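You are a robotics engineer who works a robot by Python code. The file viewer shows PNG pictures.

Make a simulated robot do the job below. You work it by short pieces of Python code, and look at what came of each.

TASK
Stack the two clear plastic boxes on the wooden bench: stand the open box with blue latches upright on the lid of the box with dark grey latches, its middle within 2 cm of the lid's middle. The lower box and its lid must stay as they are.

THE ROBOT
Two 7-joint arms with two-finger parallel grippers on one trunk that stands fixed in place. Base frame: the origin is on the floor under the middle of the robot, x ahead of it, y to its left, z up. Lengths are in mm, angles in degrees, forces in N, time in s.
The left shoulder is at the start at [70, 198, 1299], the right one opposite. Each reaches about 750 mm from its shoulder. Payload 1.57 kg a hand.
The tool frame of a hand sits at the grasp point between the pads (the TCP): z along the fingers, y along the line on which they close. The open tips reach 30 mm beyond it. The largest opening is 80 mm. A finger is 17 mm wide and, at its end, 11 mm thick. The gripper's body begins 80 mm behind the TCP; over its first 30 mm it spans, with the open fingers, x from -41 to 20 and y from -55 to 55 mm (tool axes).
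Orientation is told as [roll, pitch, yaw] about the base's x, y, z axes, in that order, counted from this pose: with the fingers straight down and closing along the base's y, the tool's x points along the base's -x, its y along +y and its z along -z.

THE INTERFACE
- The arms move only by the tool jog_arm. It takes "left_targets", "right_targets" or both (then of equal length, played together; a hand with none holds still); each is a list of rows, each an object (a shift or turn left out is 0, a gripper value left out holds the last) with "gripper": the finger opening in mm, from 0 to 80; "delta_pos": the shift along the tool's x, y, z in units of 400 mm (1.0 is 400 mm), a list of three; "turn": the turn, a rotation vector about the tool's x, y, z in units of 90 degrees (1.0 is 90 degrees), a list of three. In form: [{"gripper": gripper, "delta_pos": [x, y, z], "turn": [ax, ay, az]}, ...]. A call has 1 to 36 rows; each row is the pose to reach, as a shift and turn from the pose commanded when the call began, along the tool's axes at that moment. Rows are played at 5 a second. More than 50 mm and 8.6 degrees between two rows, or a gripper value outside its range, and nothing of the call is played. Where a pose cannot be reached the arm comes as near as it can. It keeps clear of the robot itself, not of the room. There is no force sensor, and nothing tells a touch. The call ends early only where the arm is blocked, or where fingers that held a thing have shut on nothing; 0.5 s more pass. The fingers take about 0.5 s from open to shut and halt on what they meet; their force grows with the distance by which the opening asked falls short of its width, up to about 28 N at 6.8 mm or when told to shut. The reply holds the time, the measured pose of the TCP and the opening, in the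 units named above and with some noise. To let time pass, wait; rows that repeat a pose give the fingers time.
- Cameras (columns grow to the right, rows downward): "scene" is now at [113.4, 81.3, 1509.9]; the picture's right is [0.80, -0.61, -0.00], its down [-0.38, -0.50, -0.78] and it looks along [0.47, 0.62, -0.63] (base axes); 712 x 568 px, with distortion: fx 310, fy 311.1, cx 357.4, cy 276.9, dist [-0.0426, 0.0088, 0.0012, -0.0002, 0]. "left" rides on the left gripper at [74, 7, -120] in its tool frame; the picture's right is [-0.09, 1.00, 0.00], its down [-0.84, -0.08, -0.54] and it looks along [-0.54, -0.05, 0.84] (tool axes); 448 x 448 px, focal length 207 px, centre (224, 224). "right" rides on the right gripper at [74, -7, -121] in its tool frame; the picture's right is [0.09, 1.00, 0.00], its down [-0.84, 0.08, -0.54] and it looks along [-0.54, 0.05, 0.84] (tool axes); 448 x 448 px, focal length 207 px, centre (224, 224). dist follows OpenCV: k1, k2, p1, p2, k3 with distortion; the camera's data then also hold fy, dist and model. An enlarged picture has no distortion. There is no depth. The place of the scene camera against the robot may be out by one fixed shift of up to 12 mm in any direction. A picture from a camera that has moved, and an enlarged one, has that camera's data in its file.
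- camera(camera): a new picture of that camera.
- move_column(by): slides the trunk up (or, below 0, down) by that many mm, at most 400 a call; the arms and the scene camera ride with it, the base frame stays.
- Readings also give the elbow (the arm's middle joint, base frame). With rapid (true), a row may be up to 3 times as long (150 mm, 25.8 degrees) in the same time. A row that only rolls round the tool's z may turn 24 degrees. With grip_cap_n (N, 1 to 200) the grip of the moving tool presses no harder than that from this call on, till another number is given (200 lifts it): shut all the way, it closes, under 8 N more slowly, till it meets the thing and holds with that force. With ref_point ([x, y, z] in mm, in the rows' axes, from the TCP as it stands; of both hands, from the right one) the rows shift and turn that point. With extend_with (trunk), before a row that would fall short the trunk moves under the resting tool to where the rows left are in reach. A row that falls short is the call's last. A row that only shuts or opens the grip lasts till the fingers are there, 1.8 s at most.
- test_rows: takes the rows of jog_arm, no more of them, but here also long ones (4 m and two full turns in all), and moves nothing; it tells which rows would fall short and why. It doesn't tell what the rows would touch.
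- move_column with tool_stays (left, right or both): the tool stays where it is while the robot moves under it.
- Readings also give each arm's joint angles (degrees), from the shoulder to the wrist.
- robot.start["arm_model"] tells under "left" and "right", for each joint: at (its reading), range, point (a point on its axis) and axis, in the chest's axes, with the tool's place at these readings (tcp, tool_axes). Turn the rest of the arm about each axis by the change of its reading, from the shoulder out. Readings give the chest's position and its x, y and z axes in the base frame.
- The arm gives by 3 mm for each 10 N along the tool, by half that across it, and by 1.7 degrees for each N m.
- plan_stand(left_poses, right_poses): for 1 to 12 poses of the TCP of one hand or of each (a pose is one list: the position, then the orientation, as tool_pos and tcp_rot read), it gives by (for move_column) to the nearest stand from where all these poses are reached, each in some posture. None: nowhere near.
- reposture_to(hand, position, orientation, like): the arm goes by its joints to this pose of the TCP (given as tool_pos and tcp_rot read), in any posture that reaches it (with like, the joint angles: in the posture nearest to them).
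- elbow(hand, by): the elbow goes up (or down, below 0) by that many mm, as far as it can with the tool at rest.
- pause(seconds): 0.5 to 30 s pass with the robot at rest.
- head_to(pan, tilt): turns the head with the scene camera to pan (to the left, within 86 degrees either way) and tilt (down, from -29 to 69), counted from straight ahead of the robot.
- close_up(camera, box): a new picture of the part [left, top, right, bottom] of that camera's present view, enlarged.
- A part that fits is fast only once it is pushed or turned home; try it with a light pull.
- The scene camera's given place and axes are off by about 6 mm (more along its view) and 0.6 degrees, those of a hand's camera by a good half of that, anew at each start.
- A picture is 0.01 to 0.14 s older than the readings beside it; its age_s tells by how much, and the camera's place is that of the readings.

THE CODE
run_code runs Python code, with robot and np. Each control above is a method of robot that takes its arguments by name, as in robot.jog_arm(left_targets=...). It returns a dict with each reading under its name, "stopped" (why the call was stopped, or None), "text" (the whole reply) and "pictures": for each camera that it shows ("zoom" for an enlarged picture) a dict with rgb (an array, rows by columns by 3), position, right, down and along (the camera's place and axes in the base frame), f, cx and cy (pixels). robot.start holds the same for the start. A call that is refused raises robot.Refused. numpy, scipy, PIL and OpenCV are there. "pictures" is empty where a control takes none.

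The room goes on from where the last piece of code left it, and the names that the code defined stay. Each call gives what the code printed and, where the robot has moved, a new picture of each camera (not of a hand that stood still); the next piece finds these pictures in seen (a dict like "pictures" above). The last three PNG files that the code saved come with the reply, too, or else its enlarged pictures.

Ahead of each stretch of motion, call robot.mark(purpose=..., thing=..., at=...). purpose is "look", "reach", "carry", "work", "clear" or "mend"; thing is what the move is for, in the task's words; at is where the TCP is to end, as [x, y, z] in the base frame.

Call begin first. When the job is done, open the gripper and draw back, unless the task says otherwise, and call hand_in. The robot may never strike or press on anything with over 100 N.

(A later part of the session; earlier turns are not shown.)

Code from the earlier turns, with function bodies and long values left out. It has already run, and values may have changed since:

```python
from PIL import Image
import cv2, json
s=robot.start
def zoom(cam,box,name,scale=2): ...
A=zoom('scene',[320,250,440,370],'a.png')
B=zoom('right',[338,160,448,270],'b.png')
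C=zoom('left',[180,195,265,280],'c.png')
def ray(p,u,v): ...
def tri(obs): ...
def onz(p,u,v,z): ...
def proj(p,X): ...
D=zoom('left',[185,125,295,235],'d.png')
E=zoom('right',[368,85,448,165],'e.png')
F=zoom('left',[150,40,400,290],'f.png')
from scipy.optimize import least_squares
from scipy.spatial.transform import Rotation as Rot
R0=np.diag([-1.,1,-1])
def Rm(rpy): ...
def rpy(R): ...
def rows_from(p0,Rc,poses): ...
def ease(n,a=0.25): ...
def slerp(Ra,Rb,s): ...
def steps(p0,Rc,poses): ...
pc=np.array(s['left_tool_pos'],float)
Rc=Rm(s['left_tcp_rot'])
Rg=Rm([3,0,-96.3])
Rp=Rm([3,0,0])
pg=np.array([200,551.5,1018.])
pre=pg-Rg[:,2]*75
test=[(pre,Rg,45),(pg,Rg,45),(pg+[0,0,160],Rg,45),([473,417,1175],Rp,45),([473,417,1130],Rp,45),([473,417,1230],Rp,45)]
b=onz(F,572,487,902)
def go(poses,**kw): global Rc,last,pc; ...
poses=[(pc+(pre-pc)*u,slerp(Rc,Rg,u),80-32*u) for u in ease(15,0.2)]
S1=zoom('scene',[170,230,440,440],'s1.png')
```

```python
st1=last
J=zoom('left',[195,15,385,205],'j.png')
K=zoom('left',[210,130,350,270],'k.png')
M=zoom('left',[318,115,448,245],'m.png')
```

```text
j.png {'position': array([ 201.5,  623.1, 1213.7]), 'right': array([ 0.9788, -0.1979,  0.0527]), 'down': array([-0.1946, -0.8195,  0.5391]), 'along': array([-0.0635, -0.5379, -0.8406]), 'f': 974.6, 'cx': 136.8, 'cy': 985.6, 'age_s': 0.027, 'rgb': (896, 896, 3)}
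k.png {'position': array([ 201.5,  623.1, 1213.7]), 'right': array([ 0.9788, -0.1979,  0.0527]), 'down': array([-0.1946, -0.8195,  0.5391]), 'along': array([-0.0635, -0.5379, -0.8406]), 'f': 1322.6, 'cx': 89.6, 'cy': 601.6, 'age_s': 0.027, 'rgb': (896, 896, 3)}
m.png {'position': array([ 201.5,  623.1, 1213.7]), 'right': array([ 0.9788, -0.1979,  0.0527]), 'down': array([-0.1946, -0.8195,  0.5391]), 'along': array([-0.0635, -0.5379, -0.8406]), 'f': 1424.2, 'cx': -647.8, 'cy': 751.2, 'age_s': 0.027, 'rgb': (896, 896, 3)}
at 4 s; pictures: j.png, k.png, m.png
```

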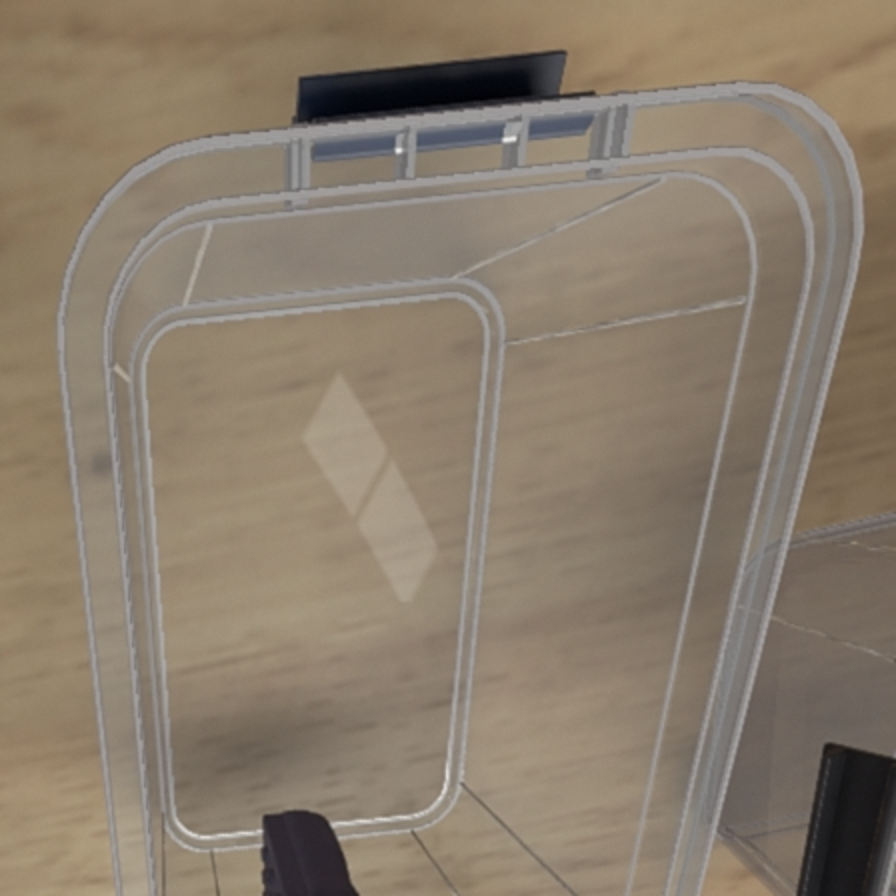

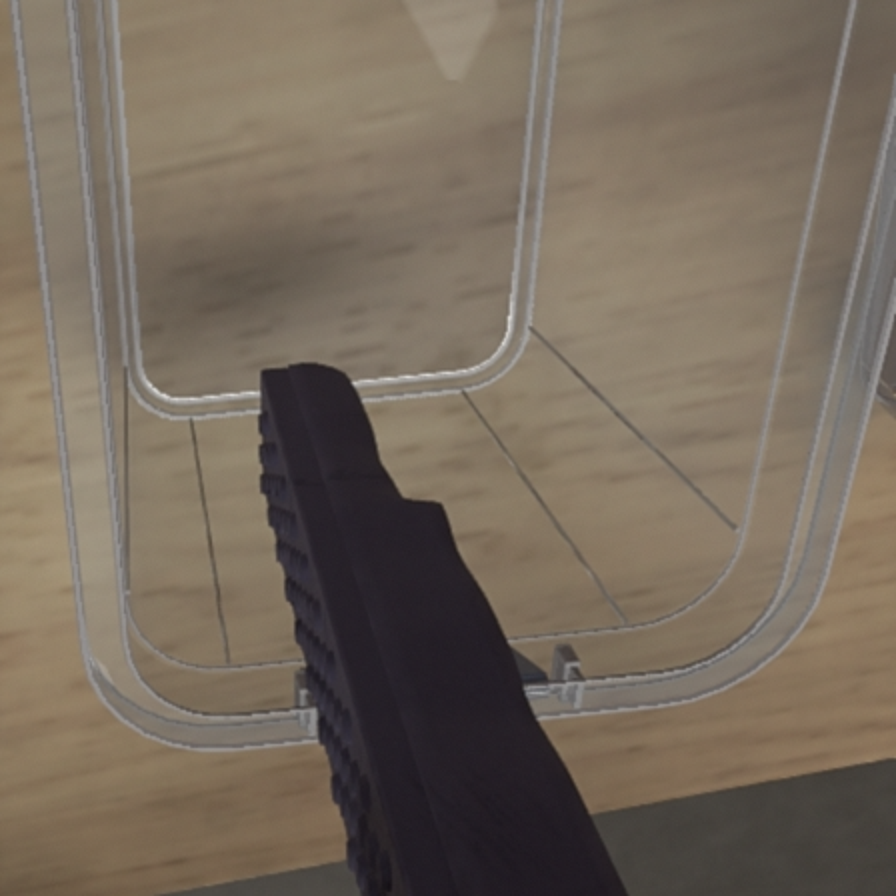

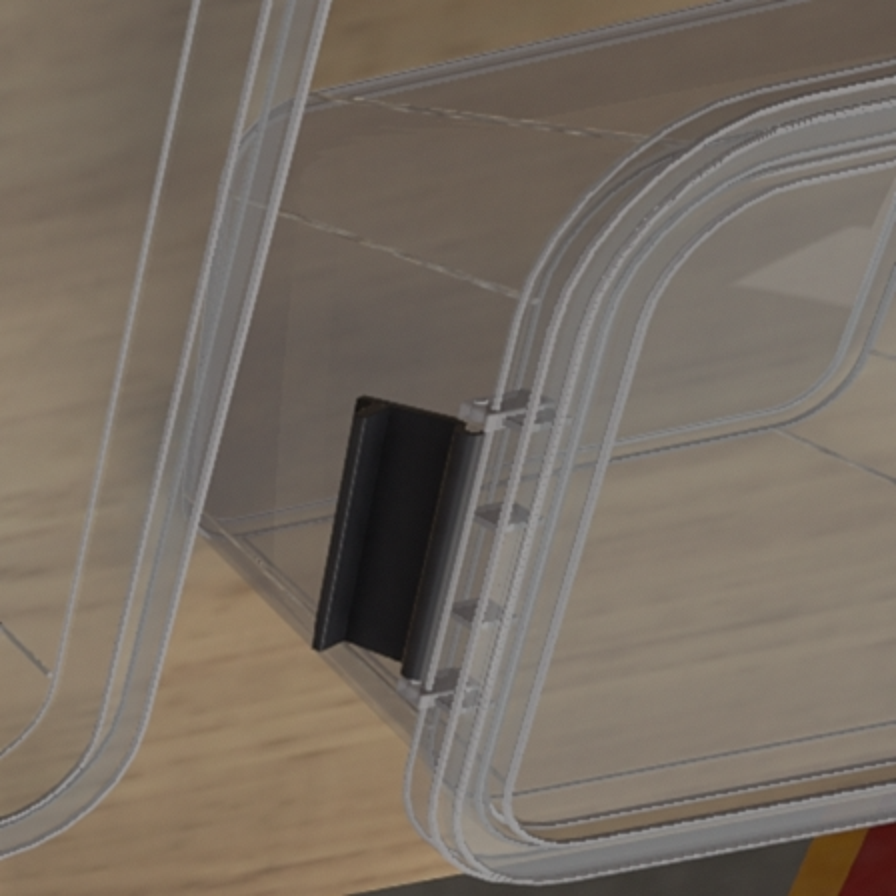

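```python
# observations: (pic, camera group, body, wall 'L'/'S', su, sv, level 0/1, u, v)
PT=[]
def add(p,g,body,lst):
    for w,su,sv,b,t in lst:
        if b: PT.append((p,g,body,w,su,sv,0,*b))
        if t: PT.append((p,g,body,w,su,sv,1,*t))
add(J,'left','o',[('S',1,1,(187,303),(210,225)),('S',1,-1,(453,277),(665,178)),('L',1,-1,(505,343),(746,300)),('L',1,1,(131,381),(113,366))])
add(K,'left','o',[('L',-1,-1,(530,327),(738,530)),('S',-1,-1,(463,391),(628,626)),('S',-1,1,(191,418),(229,665)),('L',-1,1,(126,365),(128,595))])
add(D,'left','o',[('S',-1,-1,(181,390),(133,515)),('L',-1,-1,(228,435),(199,577)),('L',1,-1,(594,442),(650,585)),('S',1,-1,(645,402),None),('L',-1,1,(222,120),None),('L',1,1,(630,128),None),('S',1,1,(668,182),(767,250))])
add(S1,'scene','o',[('S',-1,1,(617,812),None),('S',-1,-1,(775,737),None),('S',1,-1,(645,500),(618,341)),('L',1,-1,(686,510),(671,348))])
add(E,'right','o',[('S',-1,-1,(386,529),None),('S',-1,1,(640,125),None)])
add(A,'scene','l',[('L',-1,-1,(583,965),None),('S',-1,-1,(490,950),None),('L',1,-1,(957,728),None),('L',1,1,(707,515),(717,229)),('S',1,1,(787,528),(816,236))])
add(B,'right','l',[('L',-1,-1,(223,177),None),('S',-1,-1,(305,134),None),('L',1,-1,(60,517),None),('L',1,1,None,(557,725)),('L',-1,1,None,(840,329))])
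add(C,'left','l',[('S',-1,-1,(281,118),None),('S',-1,1,(528,99),None),('L',1,-1,(295,520),(252,735)),('S',1,-1,(350,544),(324,778)),('S',1,1,(566,531),(596,762))])
add(M,'left','l',[('S',-1,1,(232,197),(535,301)),('L',-1,1,(312,93),None),('L',1,-1,(778,430),None)])
# ring points: (pic, group, body, ring, u, v)
RG=[]
def addr(p,g,body,ring,l):
    for q in l: RG.append((p,g,body,ring,*q))
addr(D,'left','o','out',[(300,137),(650,145),(82,260),(95,520),(816,260),(779,480),(250,627),(620,635)])
addr(D,'left','o','in',[(300,173),(600,180),(113,260),(123,500),(786,270),(250,603),(620,610)])
addr(J,'left','o','out',[(250,136),(680,91),(66,420),(105,770),(846,300),(762,650),(105,190),(832,125)])
addr(J,'left','o','in',[(250,198),(680,156),(112,420),(145,770),(803,300),(722,650)])
addr(K,'left','o','out',[(49,350),(280,746),(600,712),(860,420),(122,717),(785,655)])
addr(C,'left','l','lid',[(320,280),(540,262),(140,450),(200,720),(678,400),(692,700),(350,841),(580,825),(245,820),(675,800)])
addr(A,'scene','l','lid',[(600,208),(680,168),(880,205),(1040,320),(765,150)])
addr(S1,'scene','l','lid',[(950,285),(1050,237),(845,355)])
addr(M,'left','l','lid',[(650,870),(850,840)])
addr(B,'right','l','lid',[(300,814),(450,824),(700,677),(850,478)])
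def camfix(p,e):
    Rw=np.array([p['right'],p['down'],p['along']]).T
    R2=Rw@Rot.from_rotvec(np.radians(e[3:])).as_matrix()
    q=dict(p);q['position']=np.array(p['position'])+Rw@e[:3];q['right'],q['down'],q['along']=R2.T
    return q
P0=dict(o=[264,544,83.7],l=[473,482,0],ob=[79,51,15,905],ot=[88,60,22,1000],lb=[79,51,15,905],lt=[88,60,22,1000],out=[97,69,32,1015],lid=[97,69,32,1018],left=[0]*6,right=[0]*6,scene=[0]*6);P0['in']=[88,60,23]
keys=list(P0);x0=np.concatenate([P0[k] for k in keys]).astype(float)
def unpack(x):
    d={};i=0
    for k in keys: n=len(P0[k]);d[k]=x[i:i+n];i+=n
    return d
def Rz(a): return Rot.from_euler('z',a,degrees=True).as_matrix()
def sdf(q,a,b,r):
    d=np.abs(q[:2])-[a-r,b-r];return np.linalg.norm(np.maximum(d,0))+min(max(d),0)-r
def seam(ring,w,su,sv):
    a,b,r,z=ring
    return np.array([su*(a-r),sv*b,z]) if w=='L' else np.array([su*a,sv*(b-r),z])
def res(x):
    d=unpack(x);o=[]
    for p,g,body,w,su,sv,lv,u,v in PT:
        q=camfix(p,d[g]);X=Rz(d[body][2])@seam(d[body+'bt'[lv]],w,su,sv)+[*d[body][:2],0]
        o+=list((proj(q,X)-[u,v])/q['f']*((X-q['position'])@q['along'])/0.7)
    for p,g,body,ring,u,v in RG:
        q=camfix(p,d[g]);rr=list(d[ring])+([d['out'][3]] if ring=='in' else [])
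        oo,dd=ray(q,u,v);X=oo+dd*(rr[3]-oo[2])/dd[2]
        o.append(sdf(Rz(-d[body][2])@(X-[*d[body][:2],0]),*rr[:3])/0.7)
    o+=list(d['left']/[2,2,3,.3,.3,.3])+list(d['right']/[2,2,3,.3,.3,.3])+list(d['scene']/[7,7,9,.5,.5,.5])
    o.append((d['in'][2]-23)/2)
    o+=list((d['in'][:2]-d['ot'][:2])/1.5)
    return np.array(o)
sol=least_squares(res,x0,loss='soft_l1');FIT=unpack(sol.x)
for k in keys: print(k,FIT[k].round(2))
print(np.sqrt(np.mean(sol.fun**2)),np.abs(sol.fun).max())
```

```text
o [263.07 547.63  83.5 ]
l [4.7446e+02 4.8450e+02 1.7000e-01]
ob [ 80.14  51.99  15.96 898.97]
ot [ 87.68  59.57  19.24 999.53]
lb [ 80.22  52.07  16.32 899.99]
lt [ 87.57  59.36  19.   998.81]
out [  97.12   69.17   26.16 1014.5 ]
lid [  95.58   68.91   27.52 1016.84]
left [ 3.12 -0.15 -2.16  0.19 -0.    0.06]
right [-0.37 -0.68 -0.67  0.39 -0.04 -0.04]
scene [ 9.17  9.6   5.92 -0.11 -0.58 -0.4 ]
in [88.99 60.87 22.88]
0.8003967338254244 3.9646095208949275
at 4 s; pictures: none, as the robot has not moved
```

```python
def sync():
    global pc,Rc
    pc=np.array(last['left_tool_pos'],float);Rc=Rm(last['left_tcp_rot'])
sync()
Rg=Rm([3,0,-96.5]);pg=np.array([198.5,555,1016.])
poses=[(pc+(pg-pc)*u,slerp(Rc,Rg,u),48-12*u) for u in ease(6,0.35)]+[(pg,Rg,0)]
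robot.mark(purpose='reach',thing='open box with blue latches',at=pg.tolist())
r=go(poses)
L2=zoom('left',[0,0,448,448],'l2.png')
S2=zoom('scene',[170,230,440,440],'s2.png')
```

```text
clock: 6.5
left_tool_pos: [199.8, 555.4, 1018.3]
left_tcp_rot: [3.9, 0.2, -96.6]
left_opening: 8.7
left_joint angles: [146.7, 34.5, 108.0, 112.7, 49.8, 35.0, -34.4]
left_elbow: [181.8, 362.4, 1452.0]
right_tool_pos: [325.0, 59.4, 1290.4]
right_tcp_rot: [-0.1, 0.2, 0.1]
right_opening: 80.0
right_joint angles: [120.6, 12.8, -76.3, 103.5, 124.4, -100.9, 97.8]
right_elbow: [283.7, -227.2, 1433.0]
left joints allow a turn about the tool's z of: [170.0, -220.0]
trunk travel left (down, up): [-872.0, 68.0]
chest position: [3.1, 1.7, 1298.7]
chest axes: [[1.0, 0.0, -0.0015], [0.0, 1.0, -0.0012], [0.0015, 0.0012, 1.0]]
head pan, tilt: [52.7, 38.7]
cmd [ 198.5  555.  1016. ] [  3.    0.  -96.5]
l2.png {'position': array([ 208.5,  628.3, 1138.8]), 'right': array([ 0.9763, -0.206 ,  0.0669]), 'down': array([-0.2095, -0.8189,  0.5343]), 'along': array([-0.0553, -0.5356, -0.8427]), 'f': 413.2, 'cx': 448.0, 'cy': 448.0, 'age_s': 0.029, 'rgb': (896, 896, 3)}
s2.png {'position': array([ 112.8,   81.2, 1509.9]), 'right': array([ 7.955e-01, -6.060e-01, -5.000e-04]), 'down': array([-0.3802, -0.4985, -0.7791]), 'along': array([ 0.4718,  0.6199, -0.627 ]), 'f': 1602.4, 'cx': 991.4, 'cy': 264.6, 'age_s': 0.038, 'rgb': (1142, 1424, 3)}
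at 7 s; pictures: scene, left, l2.png, s2.png
```

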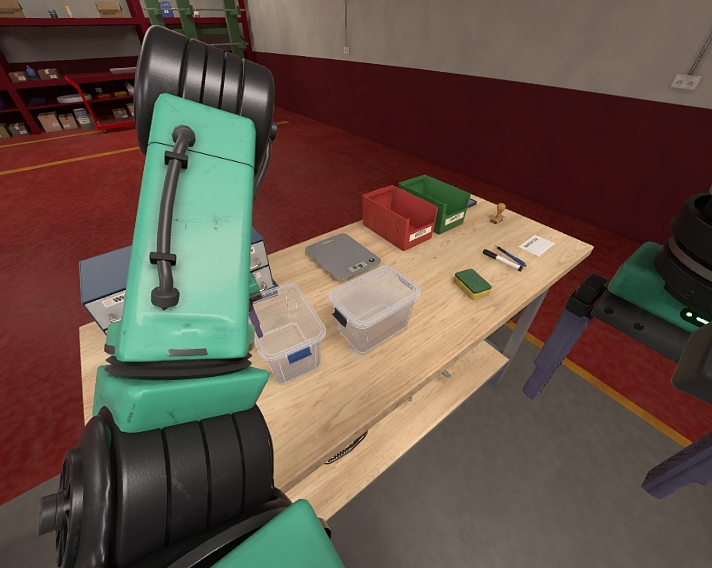

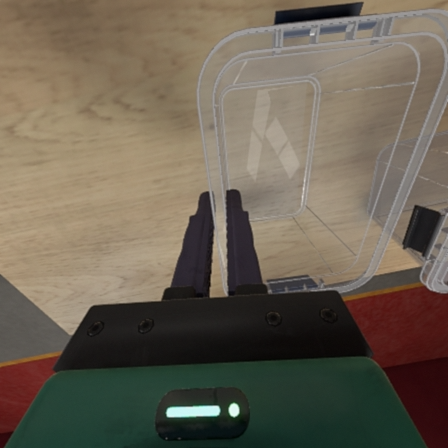

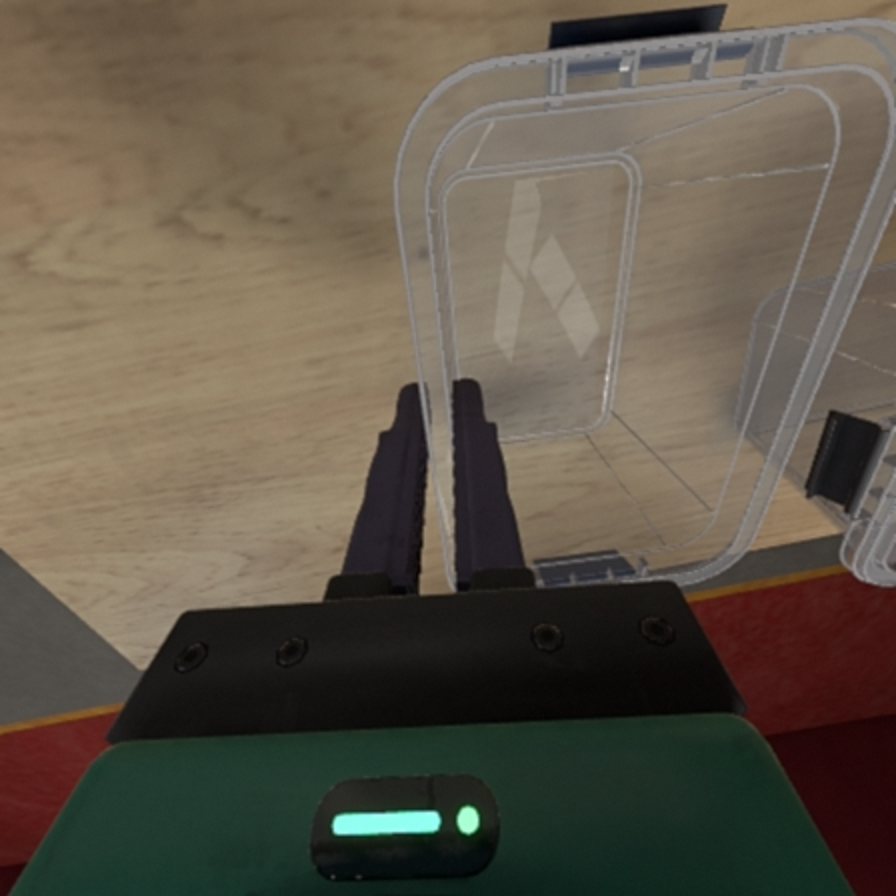

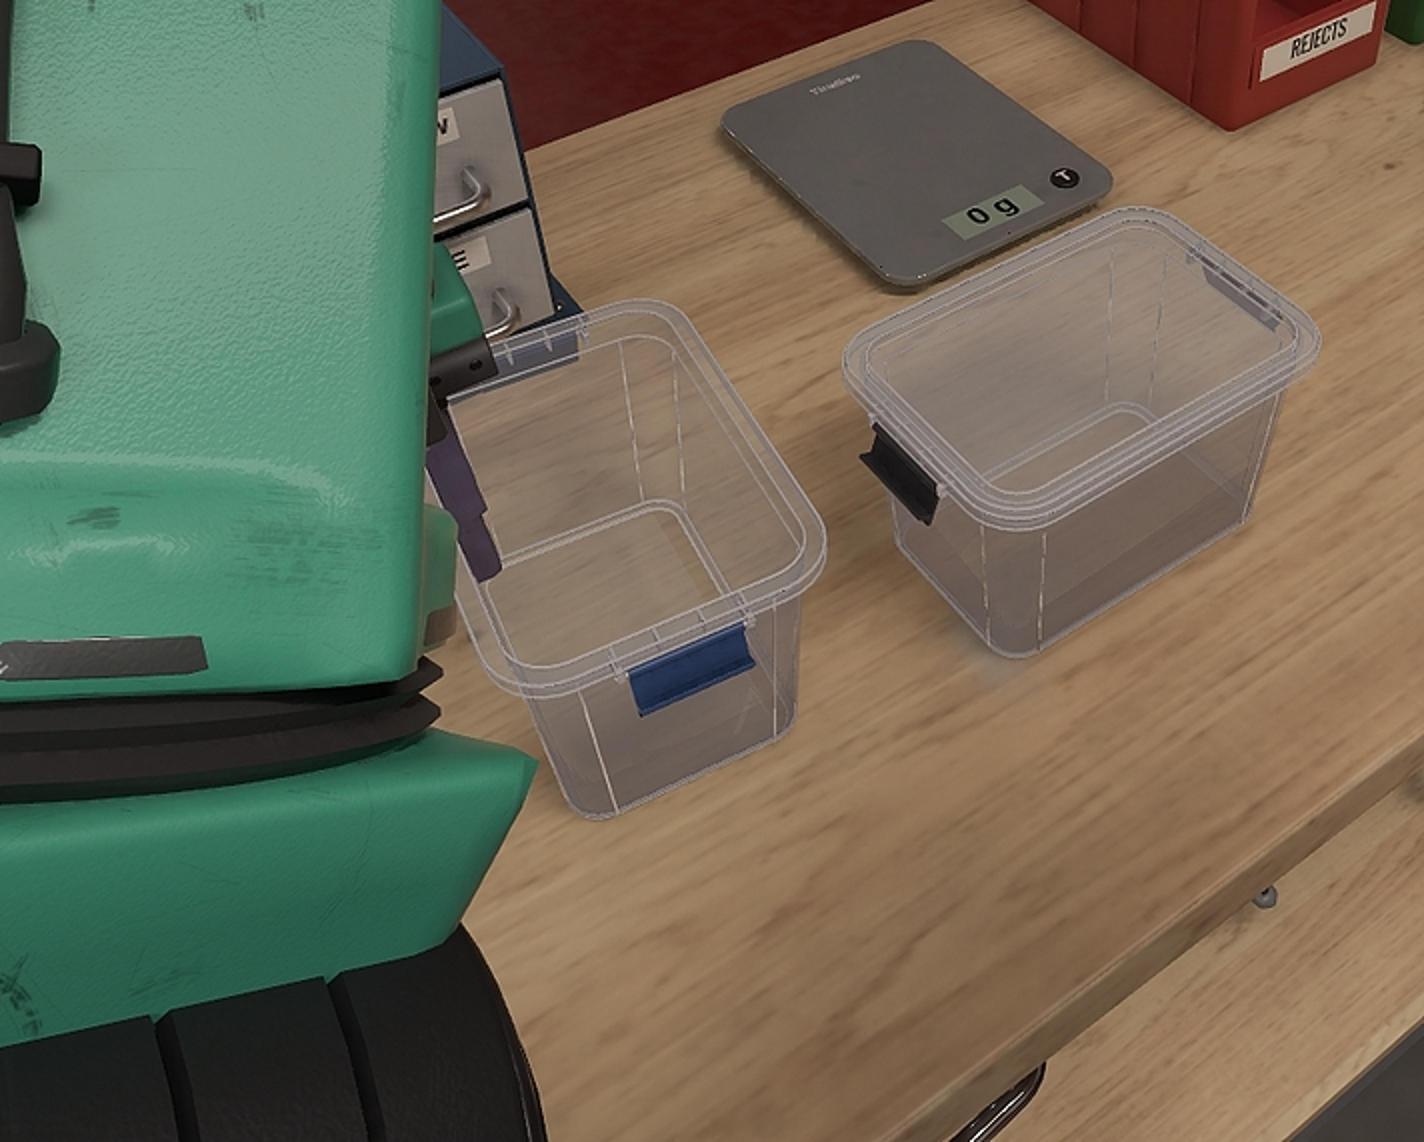

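```python
robot.mark(purpose='carry',thing='open box with blue latches',at=[474.6,419.5,1134])
Rl=Rm([4.5,0,-96.5])
poses=[(pc+np.array([0,0,135])*u,slerp(Rc,Rl,min(1,u*4)),None) for u in ease(8,0.35)]
r=go(poses)
st3=last
L3=zoom('left',[190,0,448,258],'l3.png')
L3b=zoom('left',[220,150,390,320],'l3b.png')
S3=zoom('scene',[170,190,440,400],'s3.png')
```

```text
clock: 8.4
left_tool_pos: [199.2, 555.0, 1150.7]
left_tcp_rot: [4.2, -0.2, -96.6]
left_opening: 8.5
left_joint angles: [148.9, 15.8, 93.6, 111.8, 41.5, 58.5, -27.6]
left_elbow: [193.6, 291.9, 1497.0]
right_tool_pos: [325.5, 59.9, 1290.3]
right_tcp_rot: [-0.1, 0.2, 0.1]
right_opening: 80.0
right_joint angles: [120.6, 12.8, -76.3, 103.5, 124.5, -100.9, 97.8]
right_elbow: [283.7, -227.2, 1433.0]
left joints allow a turn about the tool's z of: [160.0, -220.0]
trunk travel left (down, up): [-872.0, 68.0]
chest position: [3.7, 2.2, 1298.7]
chest axes: [[1.0, 0.0, -0.002], [0.0, 1.0, -0.0016], [0.002, 0.0016, 1.0]]
head pan, tilt: [52.7, 38.7]
cmd [ 198.5  555.  1151. ] [  4.5   0.  -96.5]
l3.png {'position': array([ 206. ,  629.1, 1271.2]), 'right': array([ 0.9755, -0.2068,  0.0742]), 'down': array([-0.2138, -0.8155,  0.5378]), 'along': array([-0.0507, -0.5404, -0.8399]), 'f': 717.6, 'cx': 118.0, 'cy': 778.0, 'age_s': 0.03, 'rgb': (896, 896, 3)}
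l3b.png {'position': array([ 206. ,  629.1, 1271.2]), 'right': array([ 0.9755, -0.2068,  0.0742]), 'down': array([-0.2138, -0.8155,  0.5378]), 'along': array([-0.0507, -0.5404, -0.8399]), 'f': 1089.2, 'cx': 21.0, 'cy': 390.0, 'age_s': 0.03, 'rgb': (896, 896, 3)}
s3.png {'position': array([ 113.5,   81.8, 1509.8]), 'right': array([ 7.955e-01, -6.059e-01, -6.000e-04]), 'down': array([-0.3806, -0.4989, -0.7786]), 'along': array([ 0.4715,  0.6196, -0.6275]), 'f': 1609.0, 'cx': 991.4, 'cy': 476.0, 'age_s': 0.04, 'rgb': (1142, 1424, 3)}
at 8 s; pictures: scene, left, l3.png, l3b.png, s3.png
```

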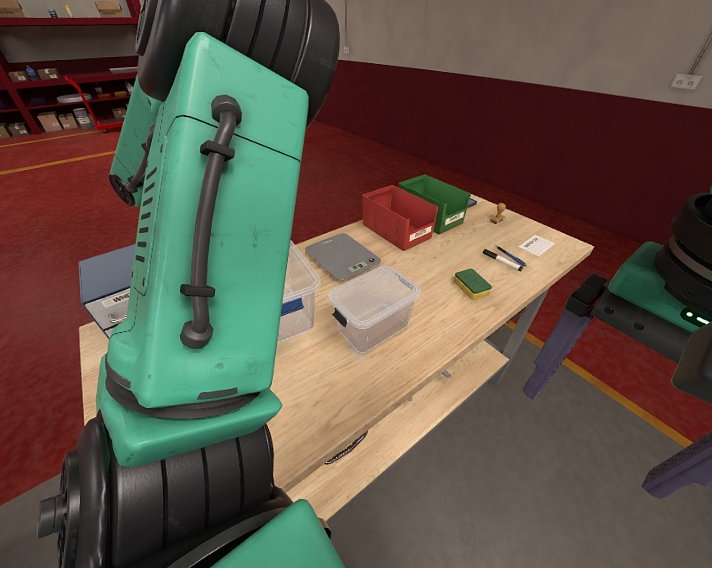

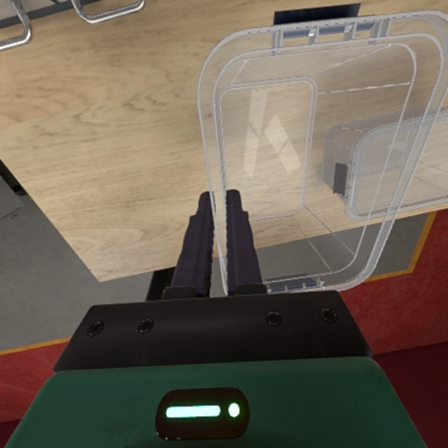

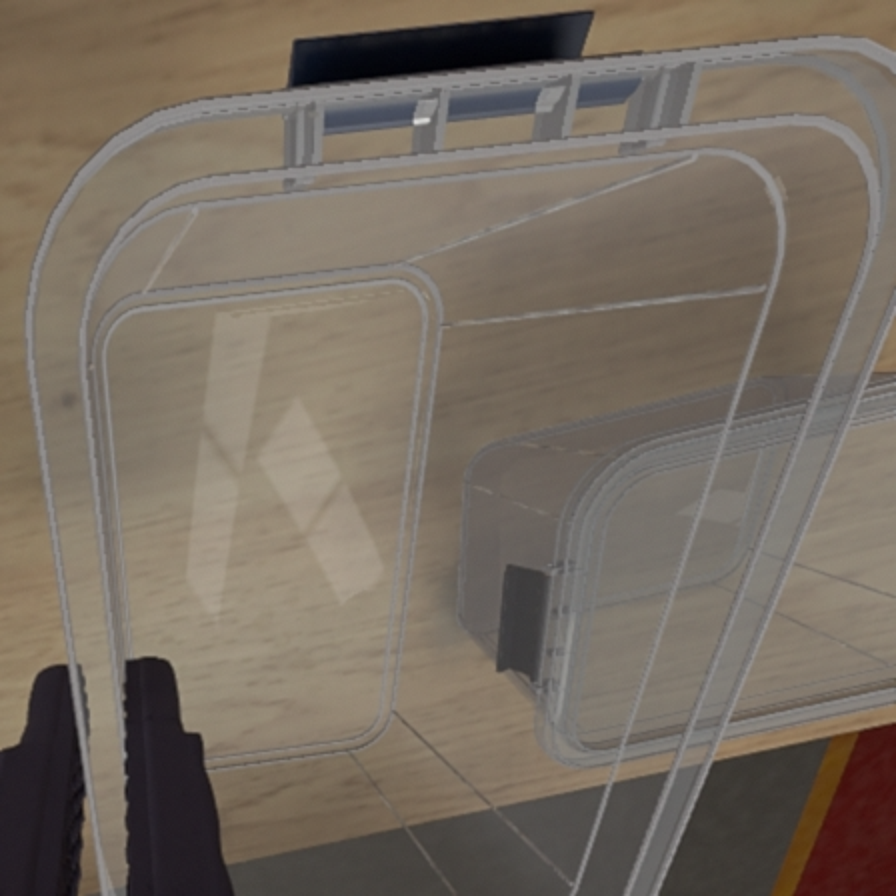

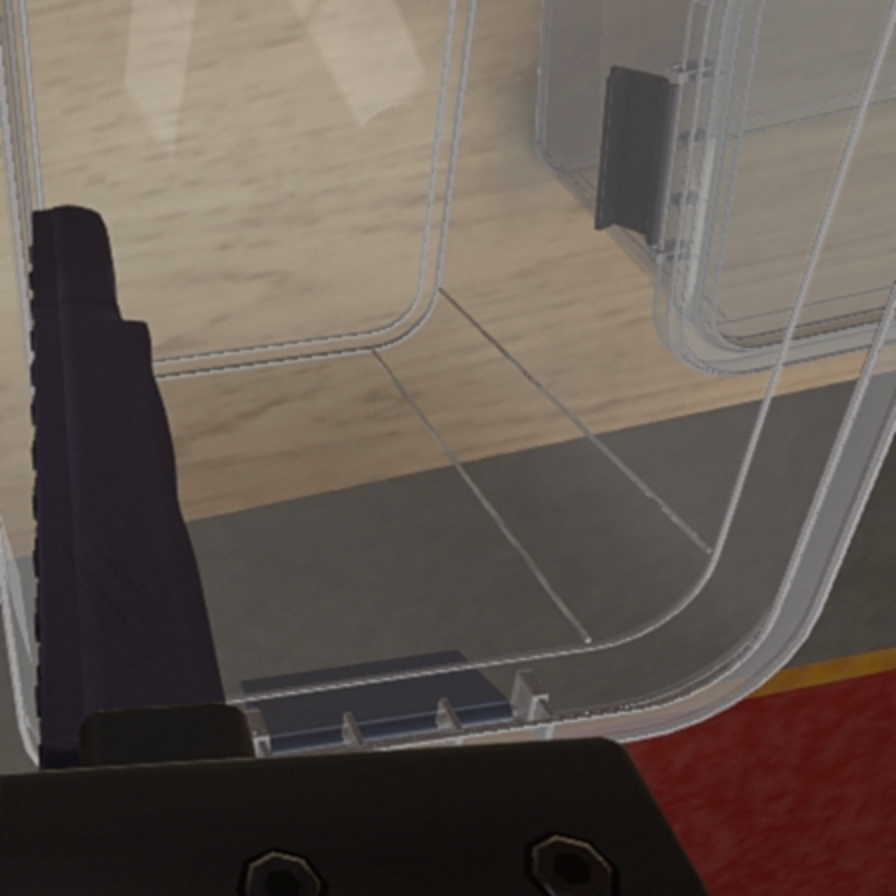

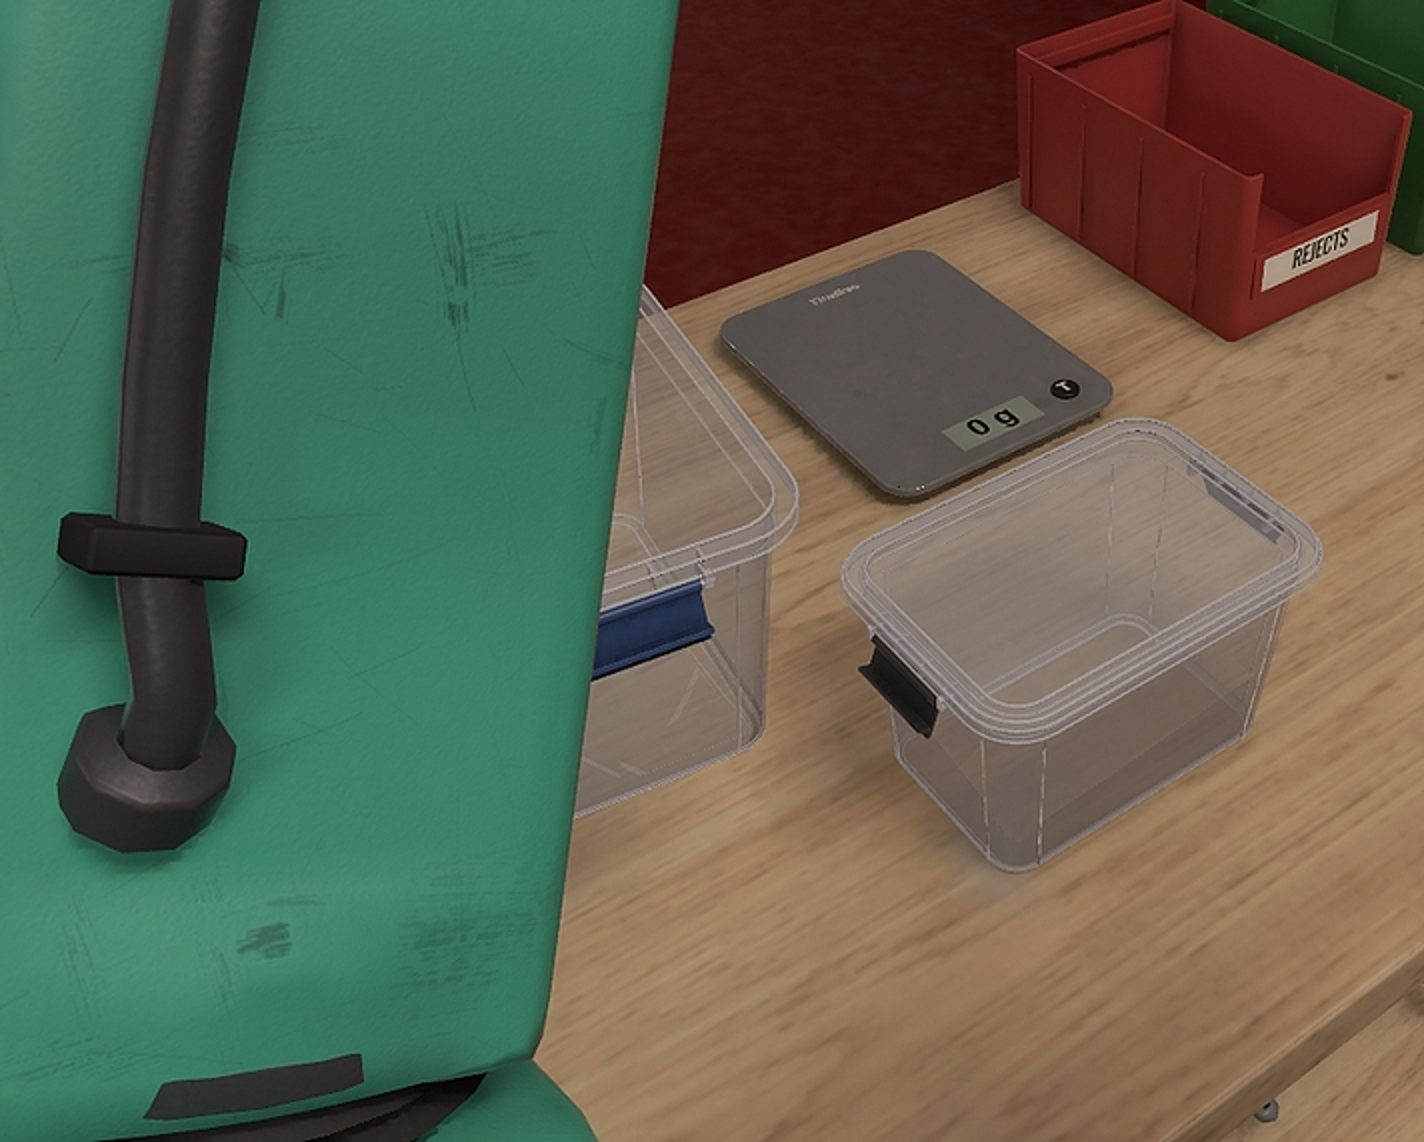

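```python
ZB=FIT['ob'][3]
def fitpose(obs,x0):
    # body origin: middle of the bottom seam ring
    def rs(x):
        R=Rot.from_euler('xyz',x[3:],degrees=True).as_matrix();o=[]
        for p,g,lst in obs:
            q=camfix(p,FIT[g])
            for w,su,sv,b,t in lst:
                for lv,uv in enumerate((b,t)):
                    if uv is None: continue
                    X=R@(seam(FIT['o'+'bt'[lv]],w,su,sv)-[0,0,ZB])+x[:3]
                    o+=list((proj(q,X)-uv)/q['f']*((X-q['position'])@q['along']))
        return np.array(o)
    so=least_squares(rs,x0);print(so.x.round(2),'rms',np.sqrt(np.mean(so.fun**2)).round(2));return so.x
xb=fitpose([(L3,'left',[('S',1,1,(146,292),(197,210)),('S',1,-1,(403,263),(698,155)),('L',1,-1,(442,326),(766,289)),('L',-1,-1,(394,710),(573,886))]),
            (L3b,'left',[('L',-1,-1,(439,288),(712,552)),('S',-1,-1,(373,350),(591,645))])],[263,547,1032,0,0,83.5])
x2=fitpose([(L2,'left',[('S',1,1,(470,167),(494,121)),('S',1,-1,(617,152),(786,87)),('L',1,-1,(640,186),(829,166)),('L',-1,-1,(611,410),(712,512)),('S',-1,-1,(586,433),(666,546))])],[263,547,900,0,0,83.5])
pt=np.array(st3['left_tool_pos']);Rt=Rm(st3['left_tcp_rot'])
Rb=Rot.from_euler('xyz',xb[3:],degrees=True).as_matrix()
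p_tb=Rt.T@(xb[:3]-pt);R_tb=Rt.T@Rb
print(p_tb)
def tool_for(pb,yaw):
    R=Rz(yaw)@R_tb.T;return np.array(pb)-R@p_tb,R
ph,Rh=tool_for([474.5,484.5,1045],0.17+180);print(ph,rpy(Rh))
```

```text
[2.62120e+02 5.47550e+02 1.03201e+03 1.31000e+00 2.00000e-01 8.32300e+01] rms 0.42
[ 2.6568e+02  5.4797e+02  8.9906e+02  4.5000e-01 -3.0000e-02  8.3260e+01] rms 0.42
[  0.24455545  54.50091836 123.01555562]
[ 475.12734155  418.43628476 1162.21104387] [ 5.51258052e+00 -2.95189494e-03  3.37212779e-01]
at 8 s; pictures: none, as the robot has not moved
```

```python
sync()
b0=pc+Rc@p_tb;b3=np.array([474.5,484.5,1040.])
ph,Rh=tool_for(b3,180.17)
b1=b0+[35,-10,45];b2=b3+[-25,8,40]
tt=np.linspace(0,1,401)[:,None]
cur=(1-tt)**3*b0+3*(1-tt)**2*tt*b1+3*(1-tt)*tt**2*b2+tt**3*b3
al=np.r_[0,np.cumsum(np.linalg.norm(np.diff(cur,axis=0),axis=1))];al/=al[-1]
poses=[]
for u in ease(16,0.25):
    b=np.array([np.interp(u,al,cur[:,i]) for i in range(3)]);R=slerp(Rc,Rh,u)
    poses.append((b-R@p_tb,R,None))
print(steps(pc,Rc,poses));print([p[0].round() for p in poses])
t=robot.test_rows(left_targets=rows_from(pc,Rc,poses))['text'];print(t)
if 'every row is in reach' in t:
    r=go(poses);st4=last
    L4=zoom('left',[190,0,448,258],'l4.png')
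    L4b=zoom('left',[200,130,390,320],'l4b.png')
    S4=zoom('scene',[290,190,480,370],'s4.png')
```

```text
[(2.9, 1.0), (8.6, 3.0), (14.7, 5.1), (21.3, 7.1), (25.3, 8.1), (26.2, 8.1), (27.0, 8.1), (27.6, 8.1), (28.1, 8.1), (28.5, 8.1), (28.7, 8.1), (28.7, 8.1), (24.8, 7.1), (17.3, 5.0), (10.0, 3.0), (3.2, 1.0)]
[array([ 201.,  553., 1153.]), array([ 206.,  548., 1158.]), array([ 215.,  540., 1165.]), array([ 231.,  528., 1172.]), array([ 251.,  513., 1178.]), array([ 273.,  499., 1182.]), array([ 296.,  486., 1184.]), array([ 320.,  473., 1186.]), array([ 346.,  461., 1186.]), array([ 372.,  450., 1185.]), array([ 399.,  440., 1182.]), array([ 426.,  431., 1177.]), array([ 449.,  424., 1171.]), array([ 464.,  421., 1164.]), array([ 473.,  419., 1159.]), array([ 475.,  418., 1157.])]
every row is in reach
clock: 12.0
left_tool_pos: [475.0, 418.2, 1160.0]
left_tcp_rot: [5.5, -0.5, 0.1]
left_opening: 8.5
left_joint angles: [120.8, -13.7, 111.3, 90.9, 58.0, 72.6, 112.4]
left_elbow: [289.2, 161.7, 1417.7]
right_tool_pos: [325.1, 59.6, 1290.4]
right_tcp_rot: [-0.1, 0.2, 0.1]
right_opening: 80.0
right_joint angles: [120.7, 12.7, -76.2, 103.6, 124.6, -100.9, 98.1]
right_elbow: [279.7, -226.5, 1430.9]
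left joints allow a turn about the tool's z of: [310.0, -20.0]
trunk travel left (down, up): [-872.0, 68.0]
chest position: [3.6, 1.9, 1298.0]
chest axes: [[1.0, 0.0, -0.0028], [0.0, 1.0, -0.0009], [0.0028, 0.0009, 1.0]]
head pan, tilt: [52.7, 38.7]
cmd [ 475.1  418.4 1157.2] [ 5.5 -0.   0.3]
l4.png {'position': array([ 398.7,  411.2, 1280.7]), 'right': array([0.0903, 0.9911, 0.0977]), 'down': array([ 0.8333, -0.1288,  0.5375]), 'along': array([ 0.5454,  0.0329, -0.8375]), 'f': 717.6, 'cx': 118.0, 'cy': 778.0, 'age_s': 0.033, 'rgb': (896, 896, 3)}
l4b.png {'position': array([ 398.7,  411.2, 1280.7]), 'right': array([0.0903, 0.9911, 0.0977]), 'down': array([ 0.8333, -0.1288,  0.5375]), 'along': array([ 0.5454,  0.0329, -0.8375]), 'f': 974.6, 'cx': 113.2, 'cy': 443.2, 'age_s': 0.033, 'rgb': (896, 896, 3)}
s4.png {'position': array([ 114.7,   80.8, 1509.7]), 'right': array([ 0.7955, -0.6059, -0.0016]), 'down': array([-0.3812, -0.4983, -0.7787]), 'along': array([ 0.471 ,  0.6201, -0.6274]), 'f': 1953.2, 'cx': 535.0, 'cy': 552.0, 'age_s': 0.043, 'rgb': (1142, 1424, 3)}
at 12 s; pictures: scene, left, l4.png, l4b.png, s4.png
```

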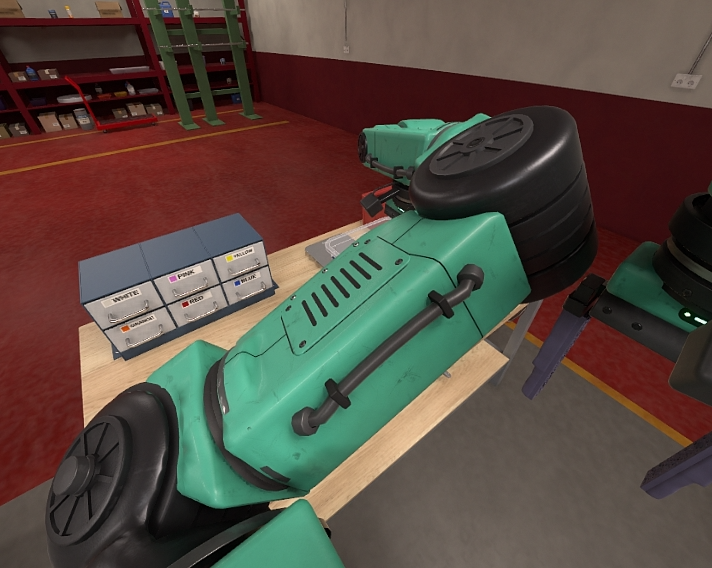

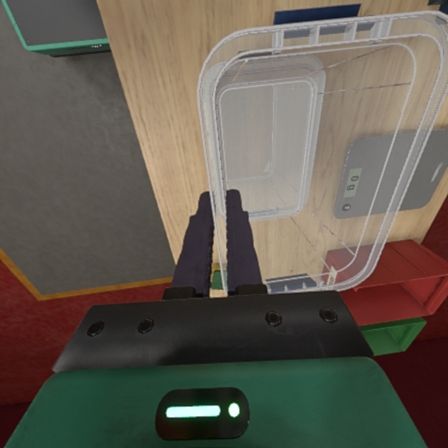

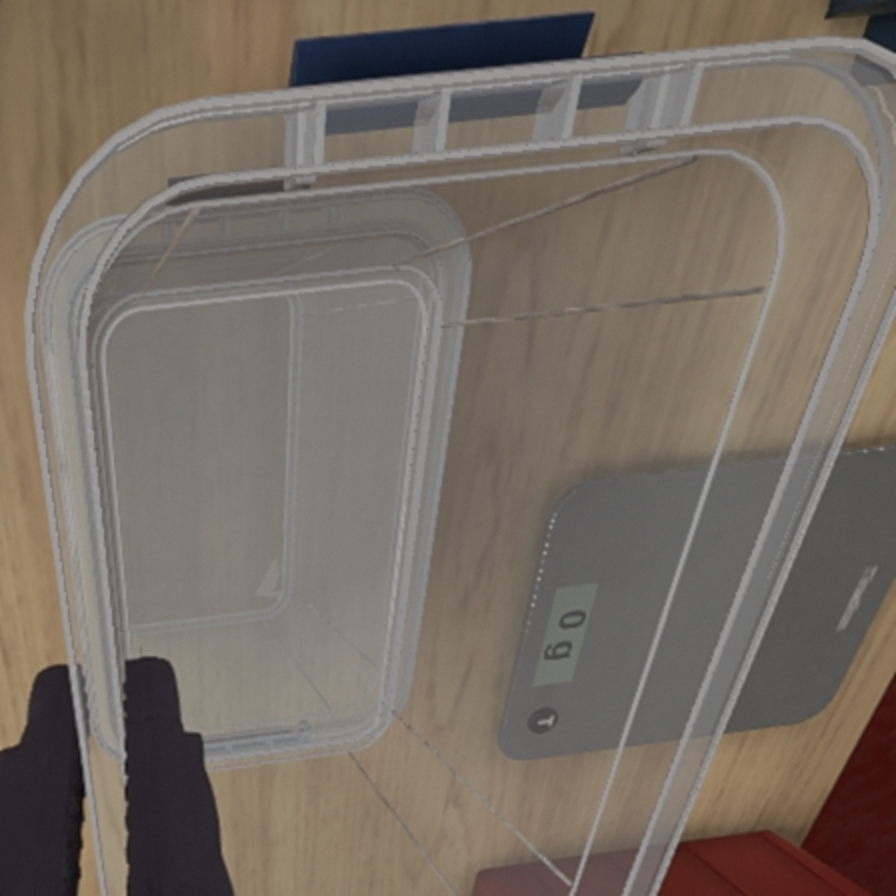

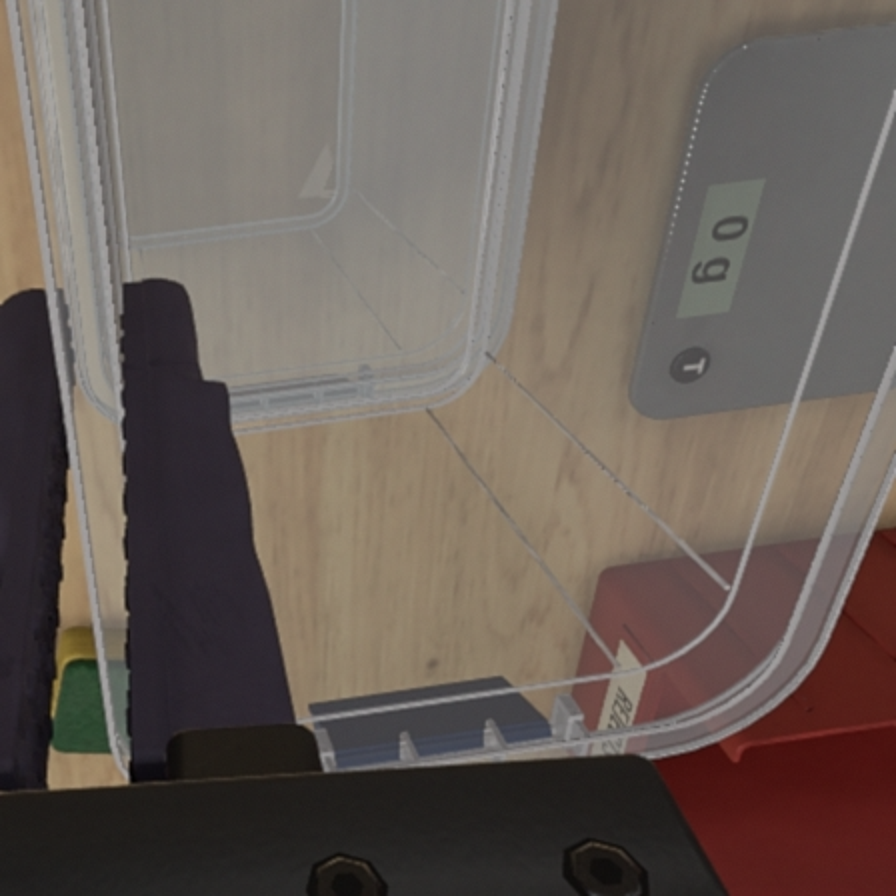

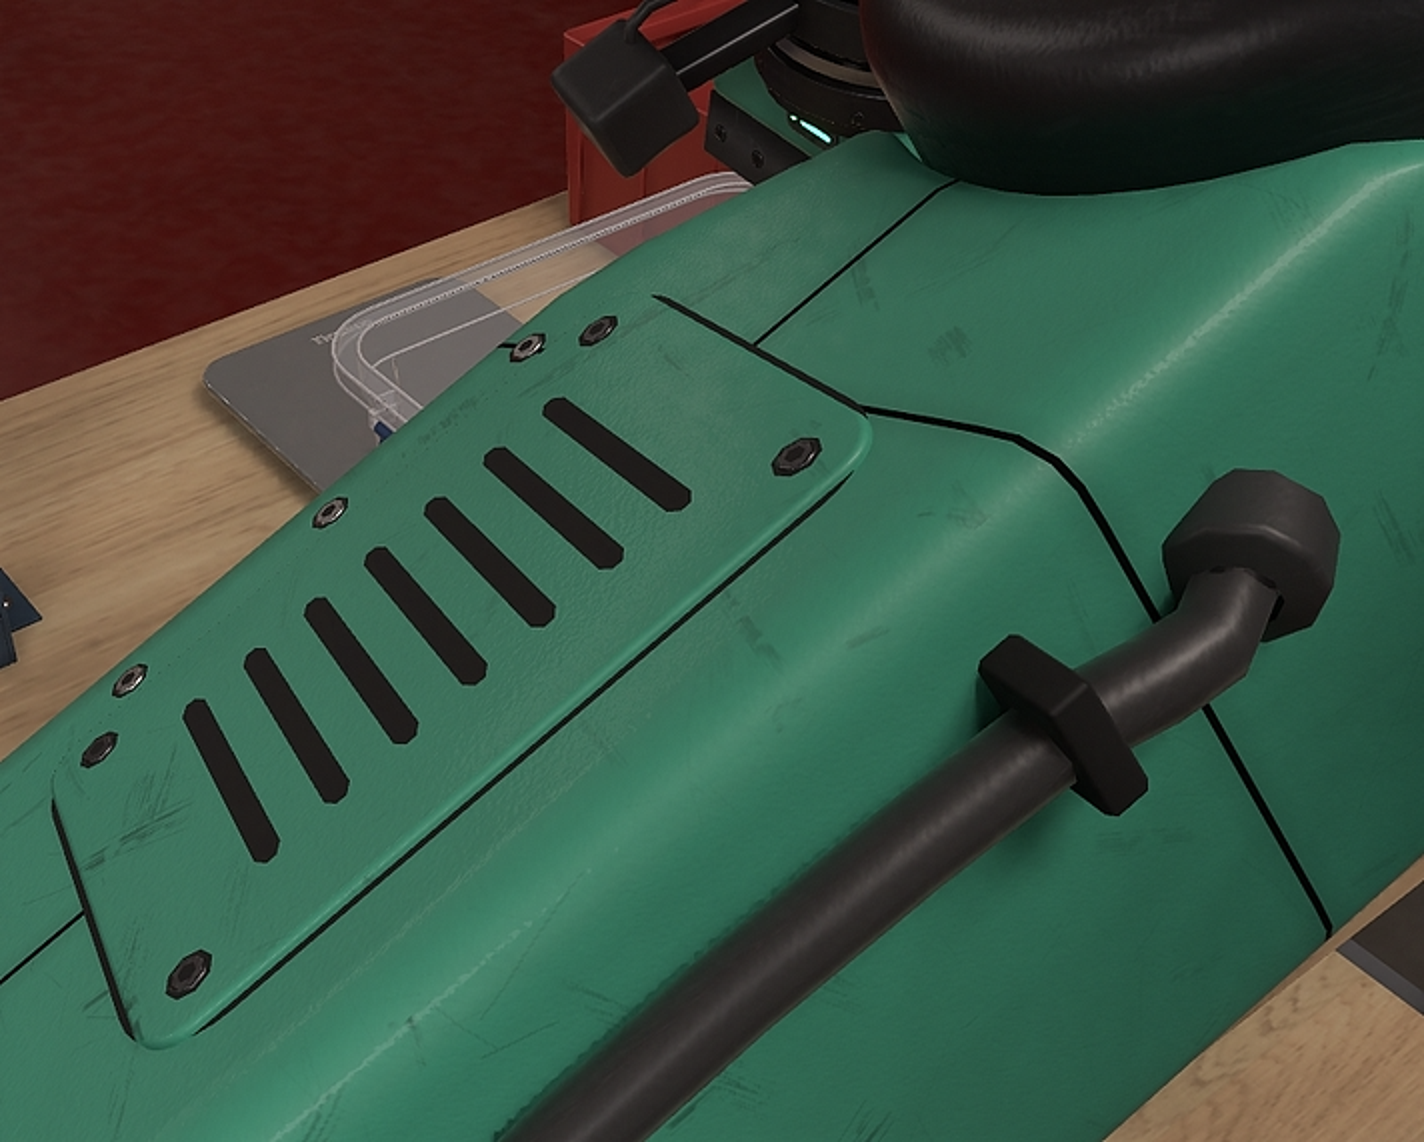

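```python
def ringpts(a,b,r,z,n=8):
    o=[]
    for k,(su,sv) in enumerate([(1,1),(-1,1),(-1,-1),(1,-1)]):
        for t in np.linspace(0,np.pi/2,n)+k*np.pi/2: o.append([su*(a-r)+r*np.cos(t),sv*(b-r)+r*np.sin(t),z])
    o=np.array(o+[o[0]]);s_=np.r_[0,np.cumsum(np.linalg.norm(np.diff(o,axis=0),axis=1))]
    ss=np.arange(0,s_[-1],6);return np.stack([np.interp(ss,s_,o[:,i]) for i in range(3)],-1)
def overlay(p,g,curves,name):
    im=p['rgb'].copy();q=camfix(p,FIT[g])
    for X,c in curves:
        for u,v in proj(q,X): cv2.circle(im,(int(round(u)),int(round(v))),1,c,-1)
    Image.fromarray(im).save(name)
def low(r): return ringpts(*r)@Rz(FIT['l'][2]).T+[*FIT['l'][:2],0]
def held(st):
    Rt=Rm(st['left_tcp_rot']);pb=np.array(st['left_tool_pos'])+Rt@p_tb;Rb=Rt@R_tb
    print('box',pb.round(1),Rot.from_matrix(Rb).as_euler('xyz',degrees=True).round(2));return pb,Rb
pb,Rb=held(st4)
up=lambda r:(ringpts(*r)-[0,0,ZB])@Rb.T+pb
cv=[(low(FIT['lid']),(255,0,0)),(low(FIT['lb']),(255,255,0)),(up(FIT['ob']),(0,255,0))]
L5=zoom('left',[180,45,360,225],'l5.png');overlay(L5,'left',cv,'l5.png')
R5=zoom('right',[338,160,448,270],'r5.png');overlay(R5,'right',cv,'r5o.png')
```

```text
box [ 475.7  484.2 1042.8] [1.0000e-02 5.0000e-01 1.7993e+02]
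l5.png {'position': array([ 398.7,  411.2, 1280.7]), 'right': array([0.0903, 0.9911, 0.0977]), 'down': array([ 0.8333, -0.1288,  0.5375]), 'along': array([ 0.5454,  0.0329, -0.8375]), 'f': 1028.6, 'cx': 219.0, 'cy': 891.0, 'age_s': 0.033, 'rgb': (896, 896, 3)}
r5.png {'position': array([ 252.9,   53.5, 1411.6]), 'right': array([-0.0913,  0.9959, -0.0025]), 'down': array([0.837 , 0.078 , 0.5417]), 'along': array([ 0.5397,  0.0474, -0.8405]), 'f': 1683.2, 'cx': -928.6, 'cy': 521.4, 'age_s': 0.029, 'rgb': (896, 896, 3)}
at 12 s; pictures: l5.png, r5.png, r5o.png
```

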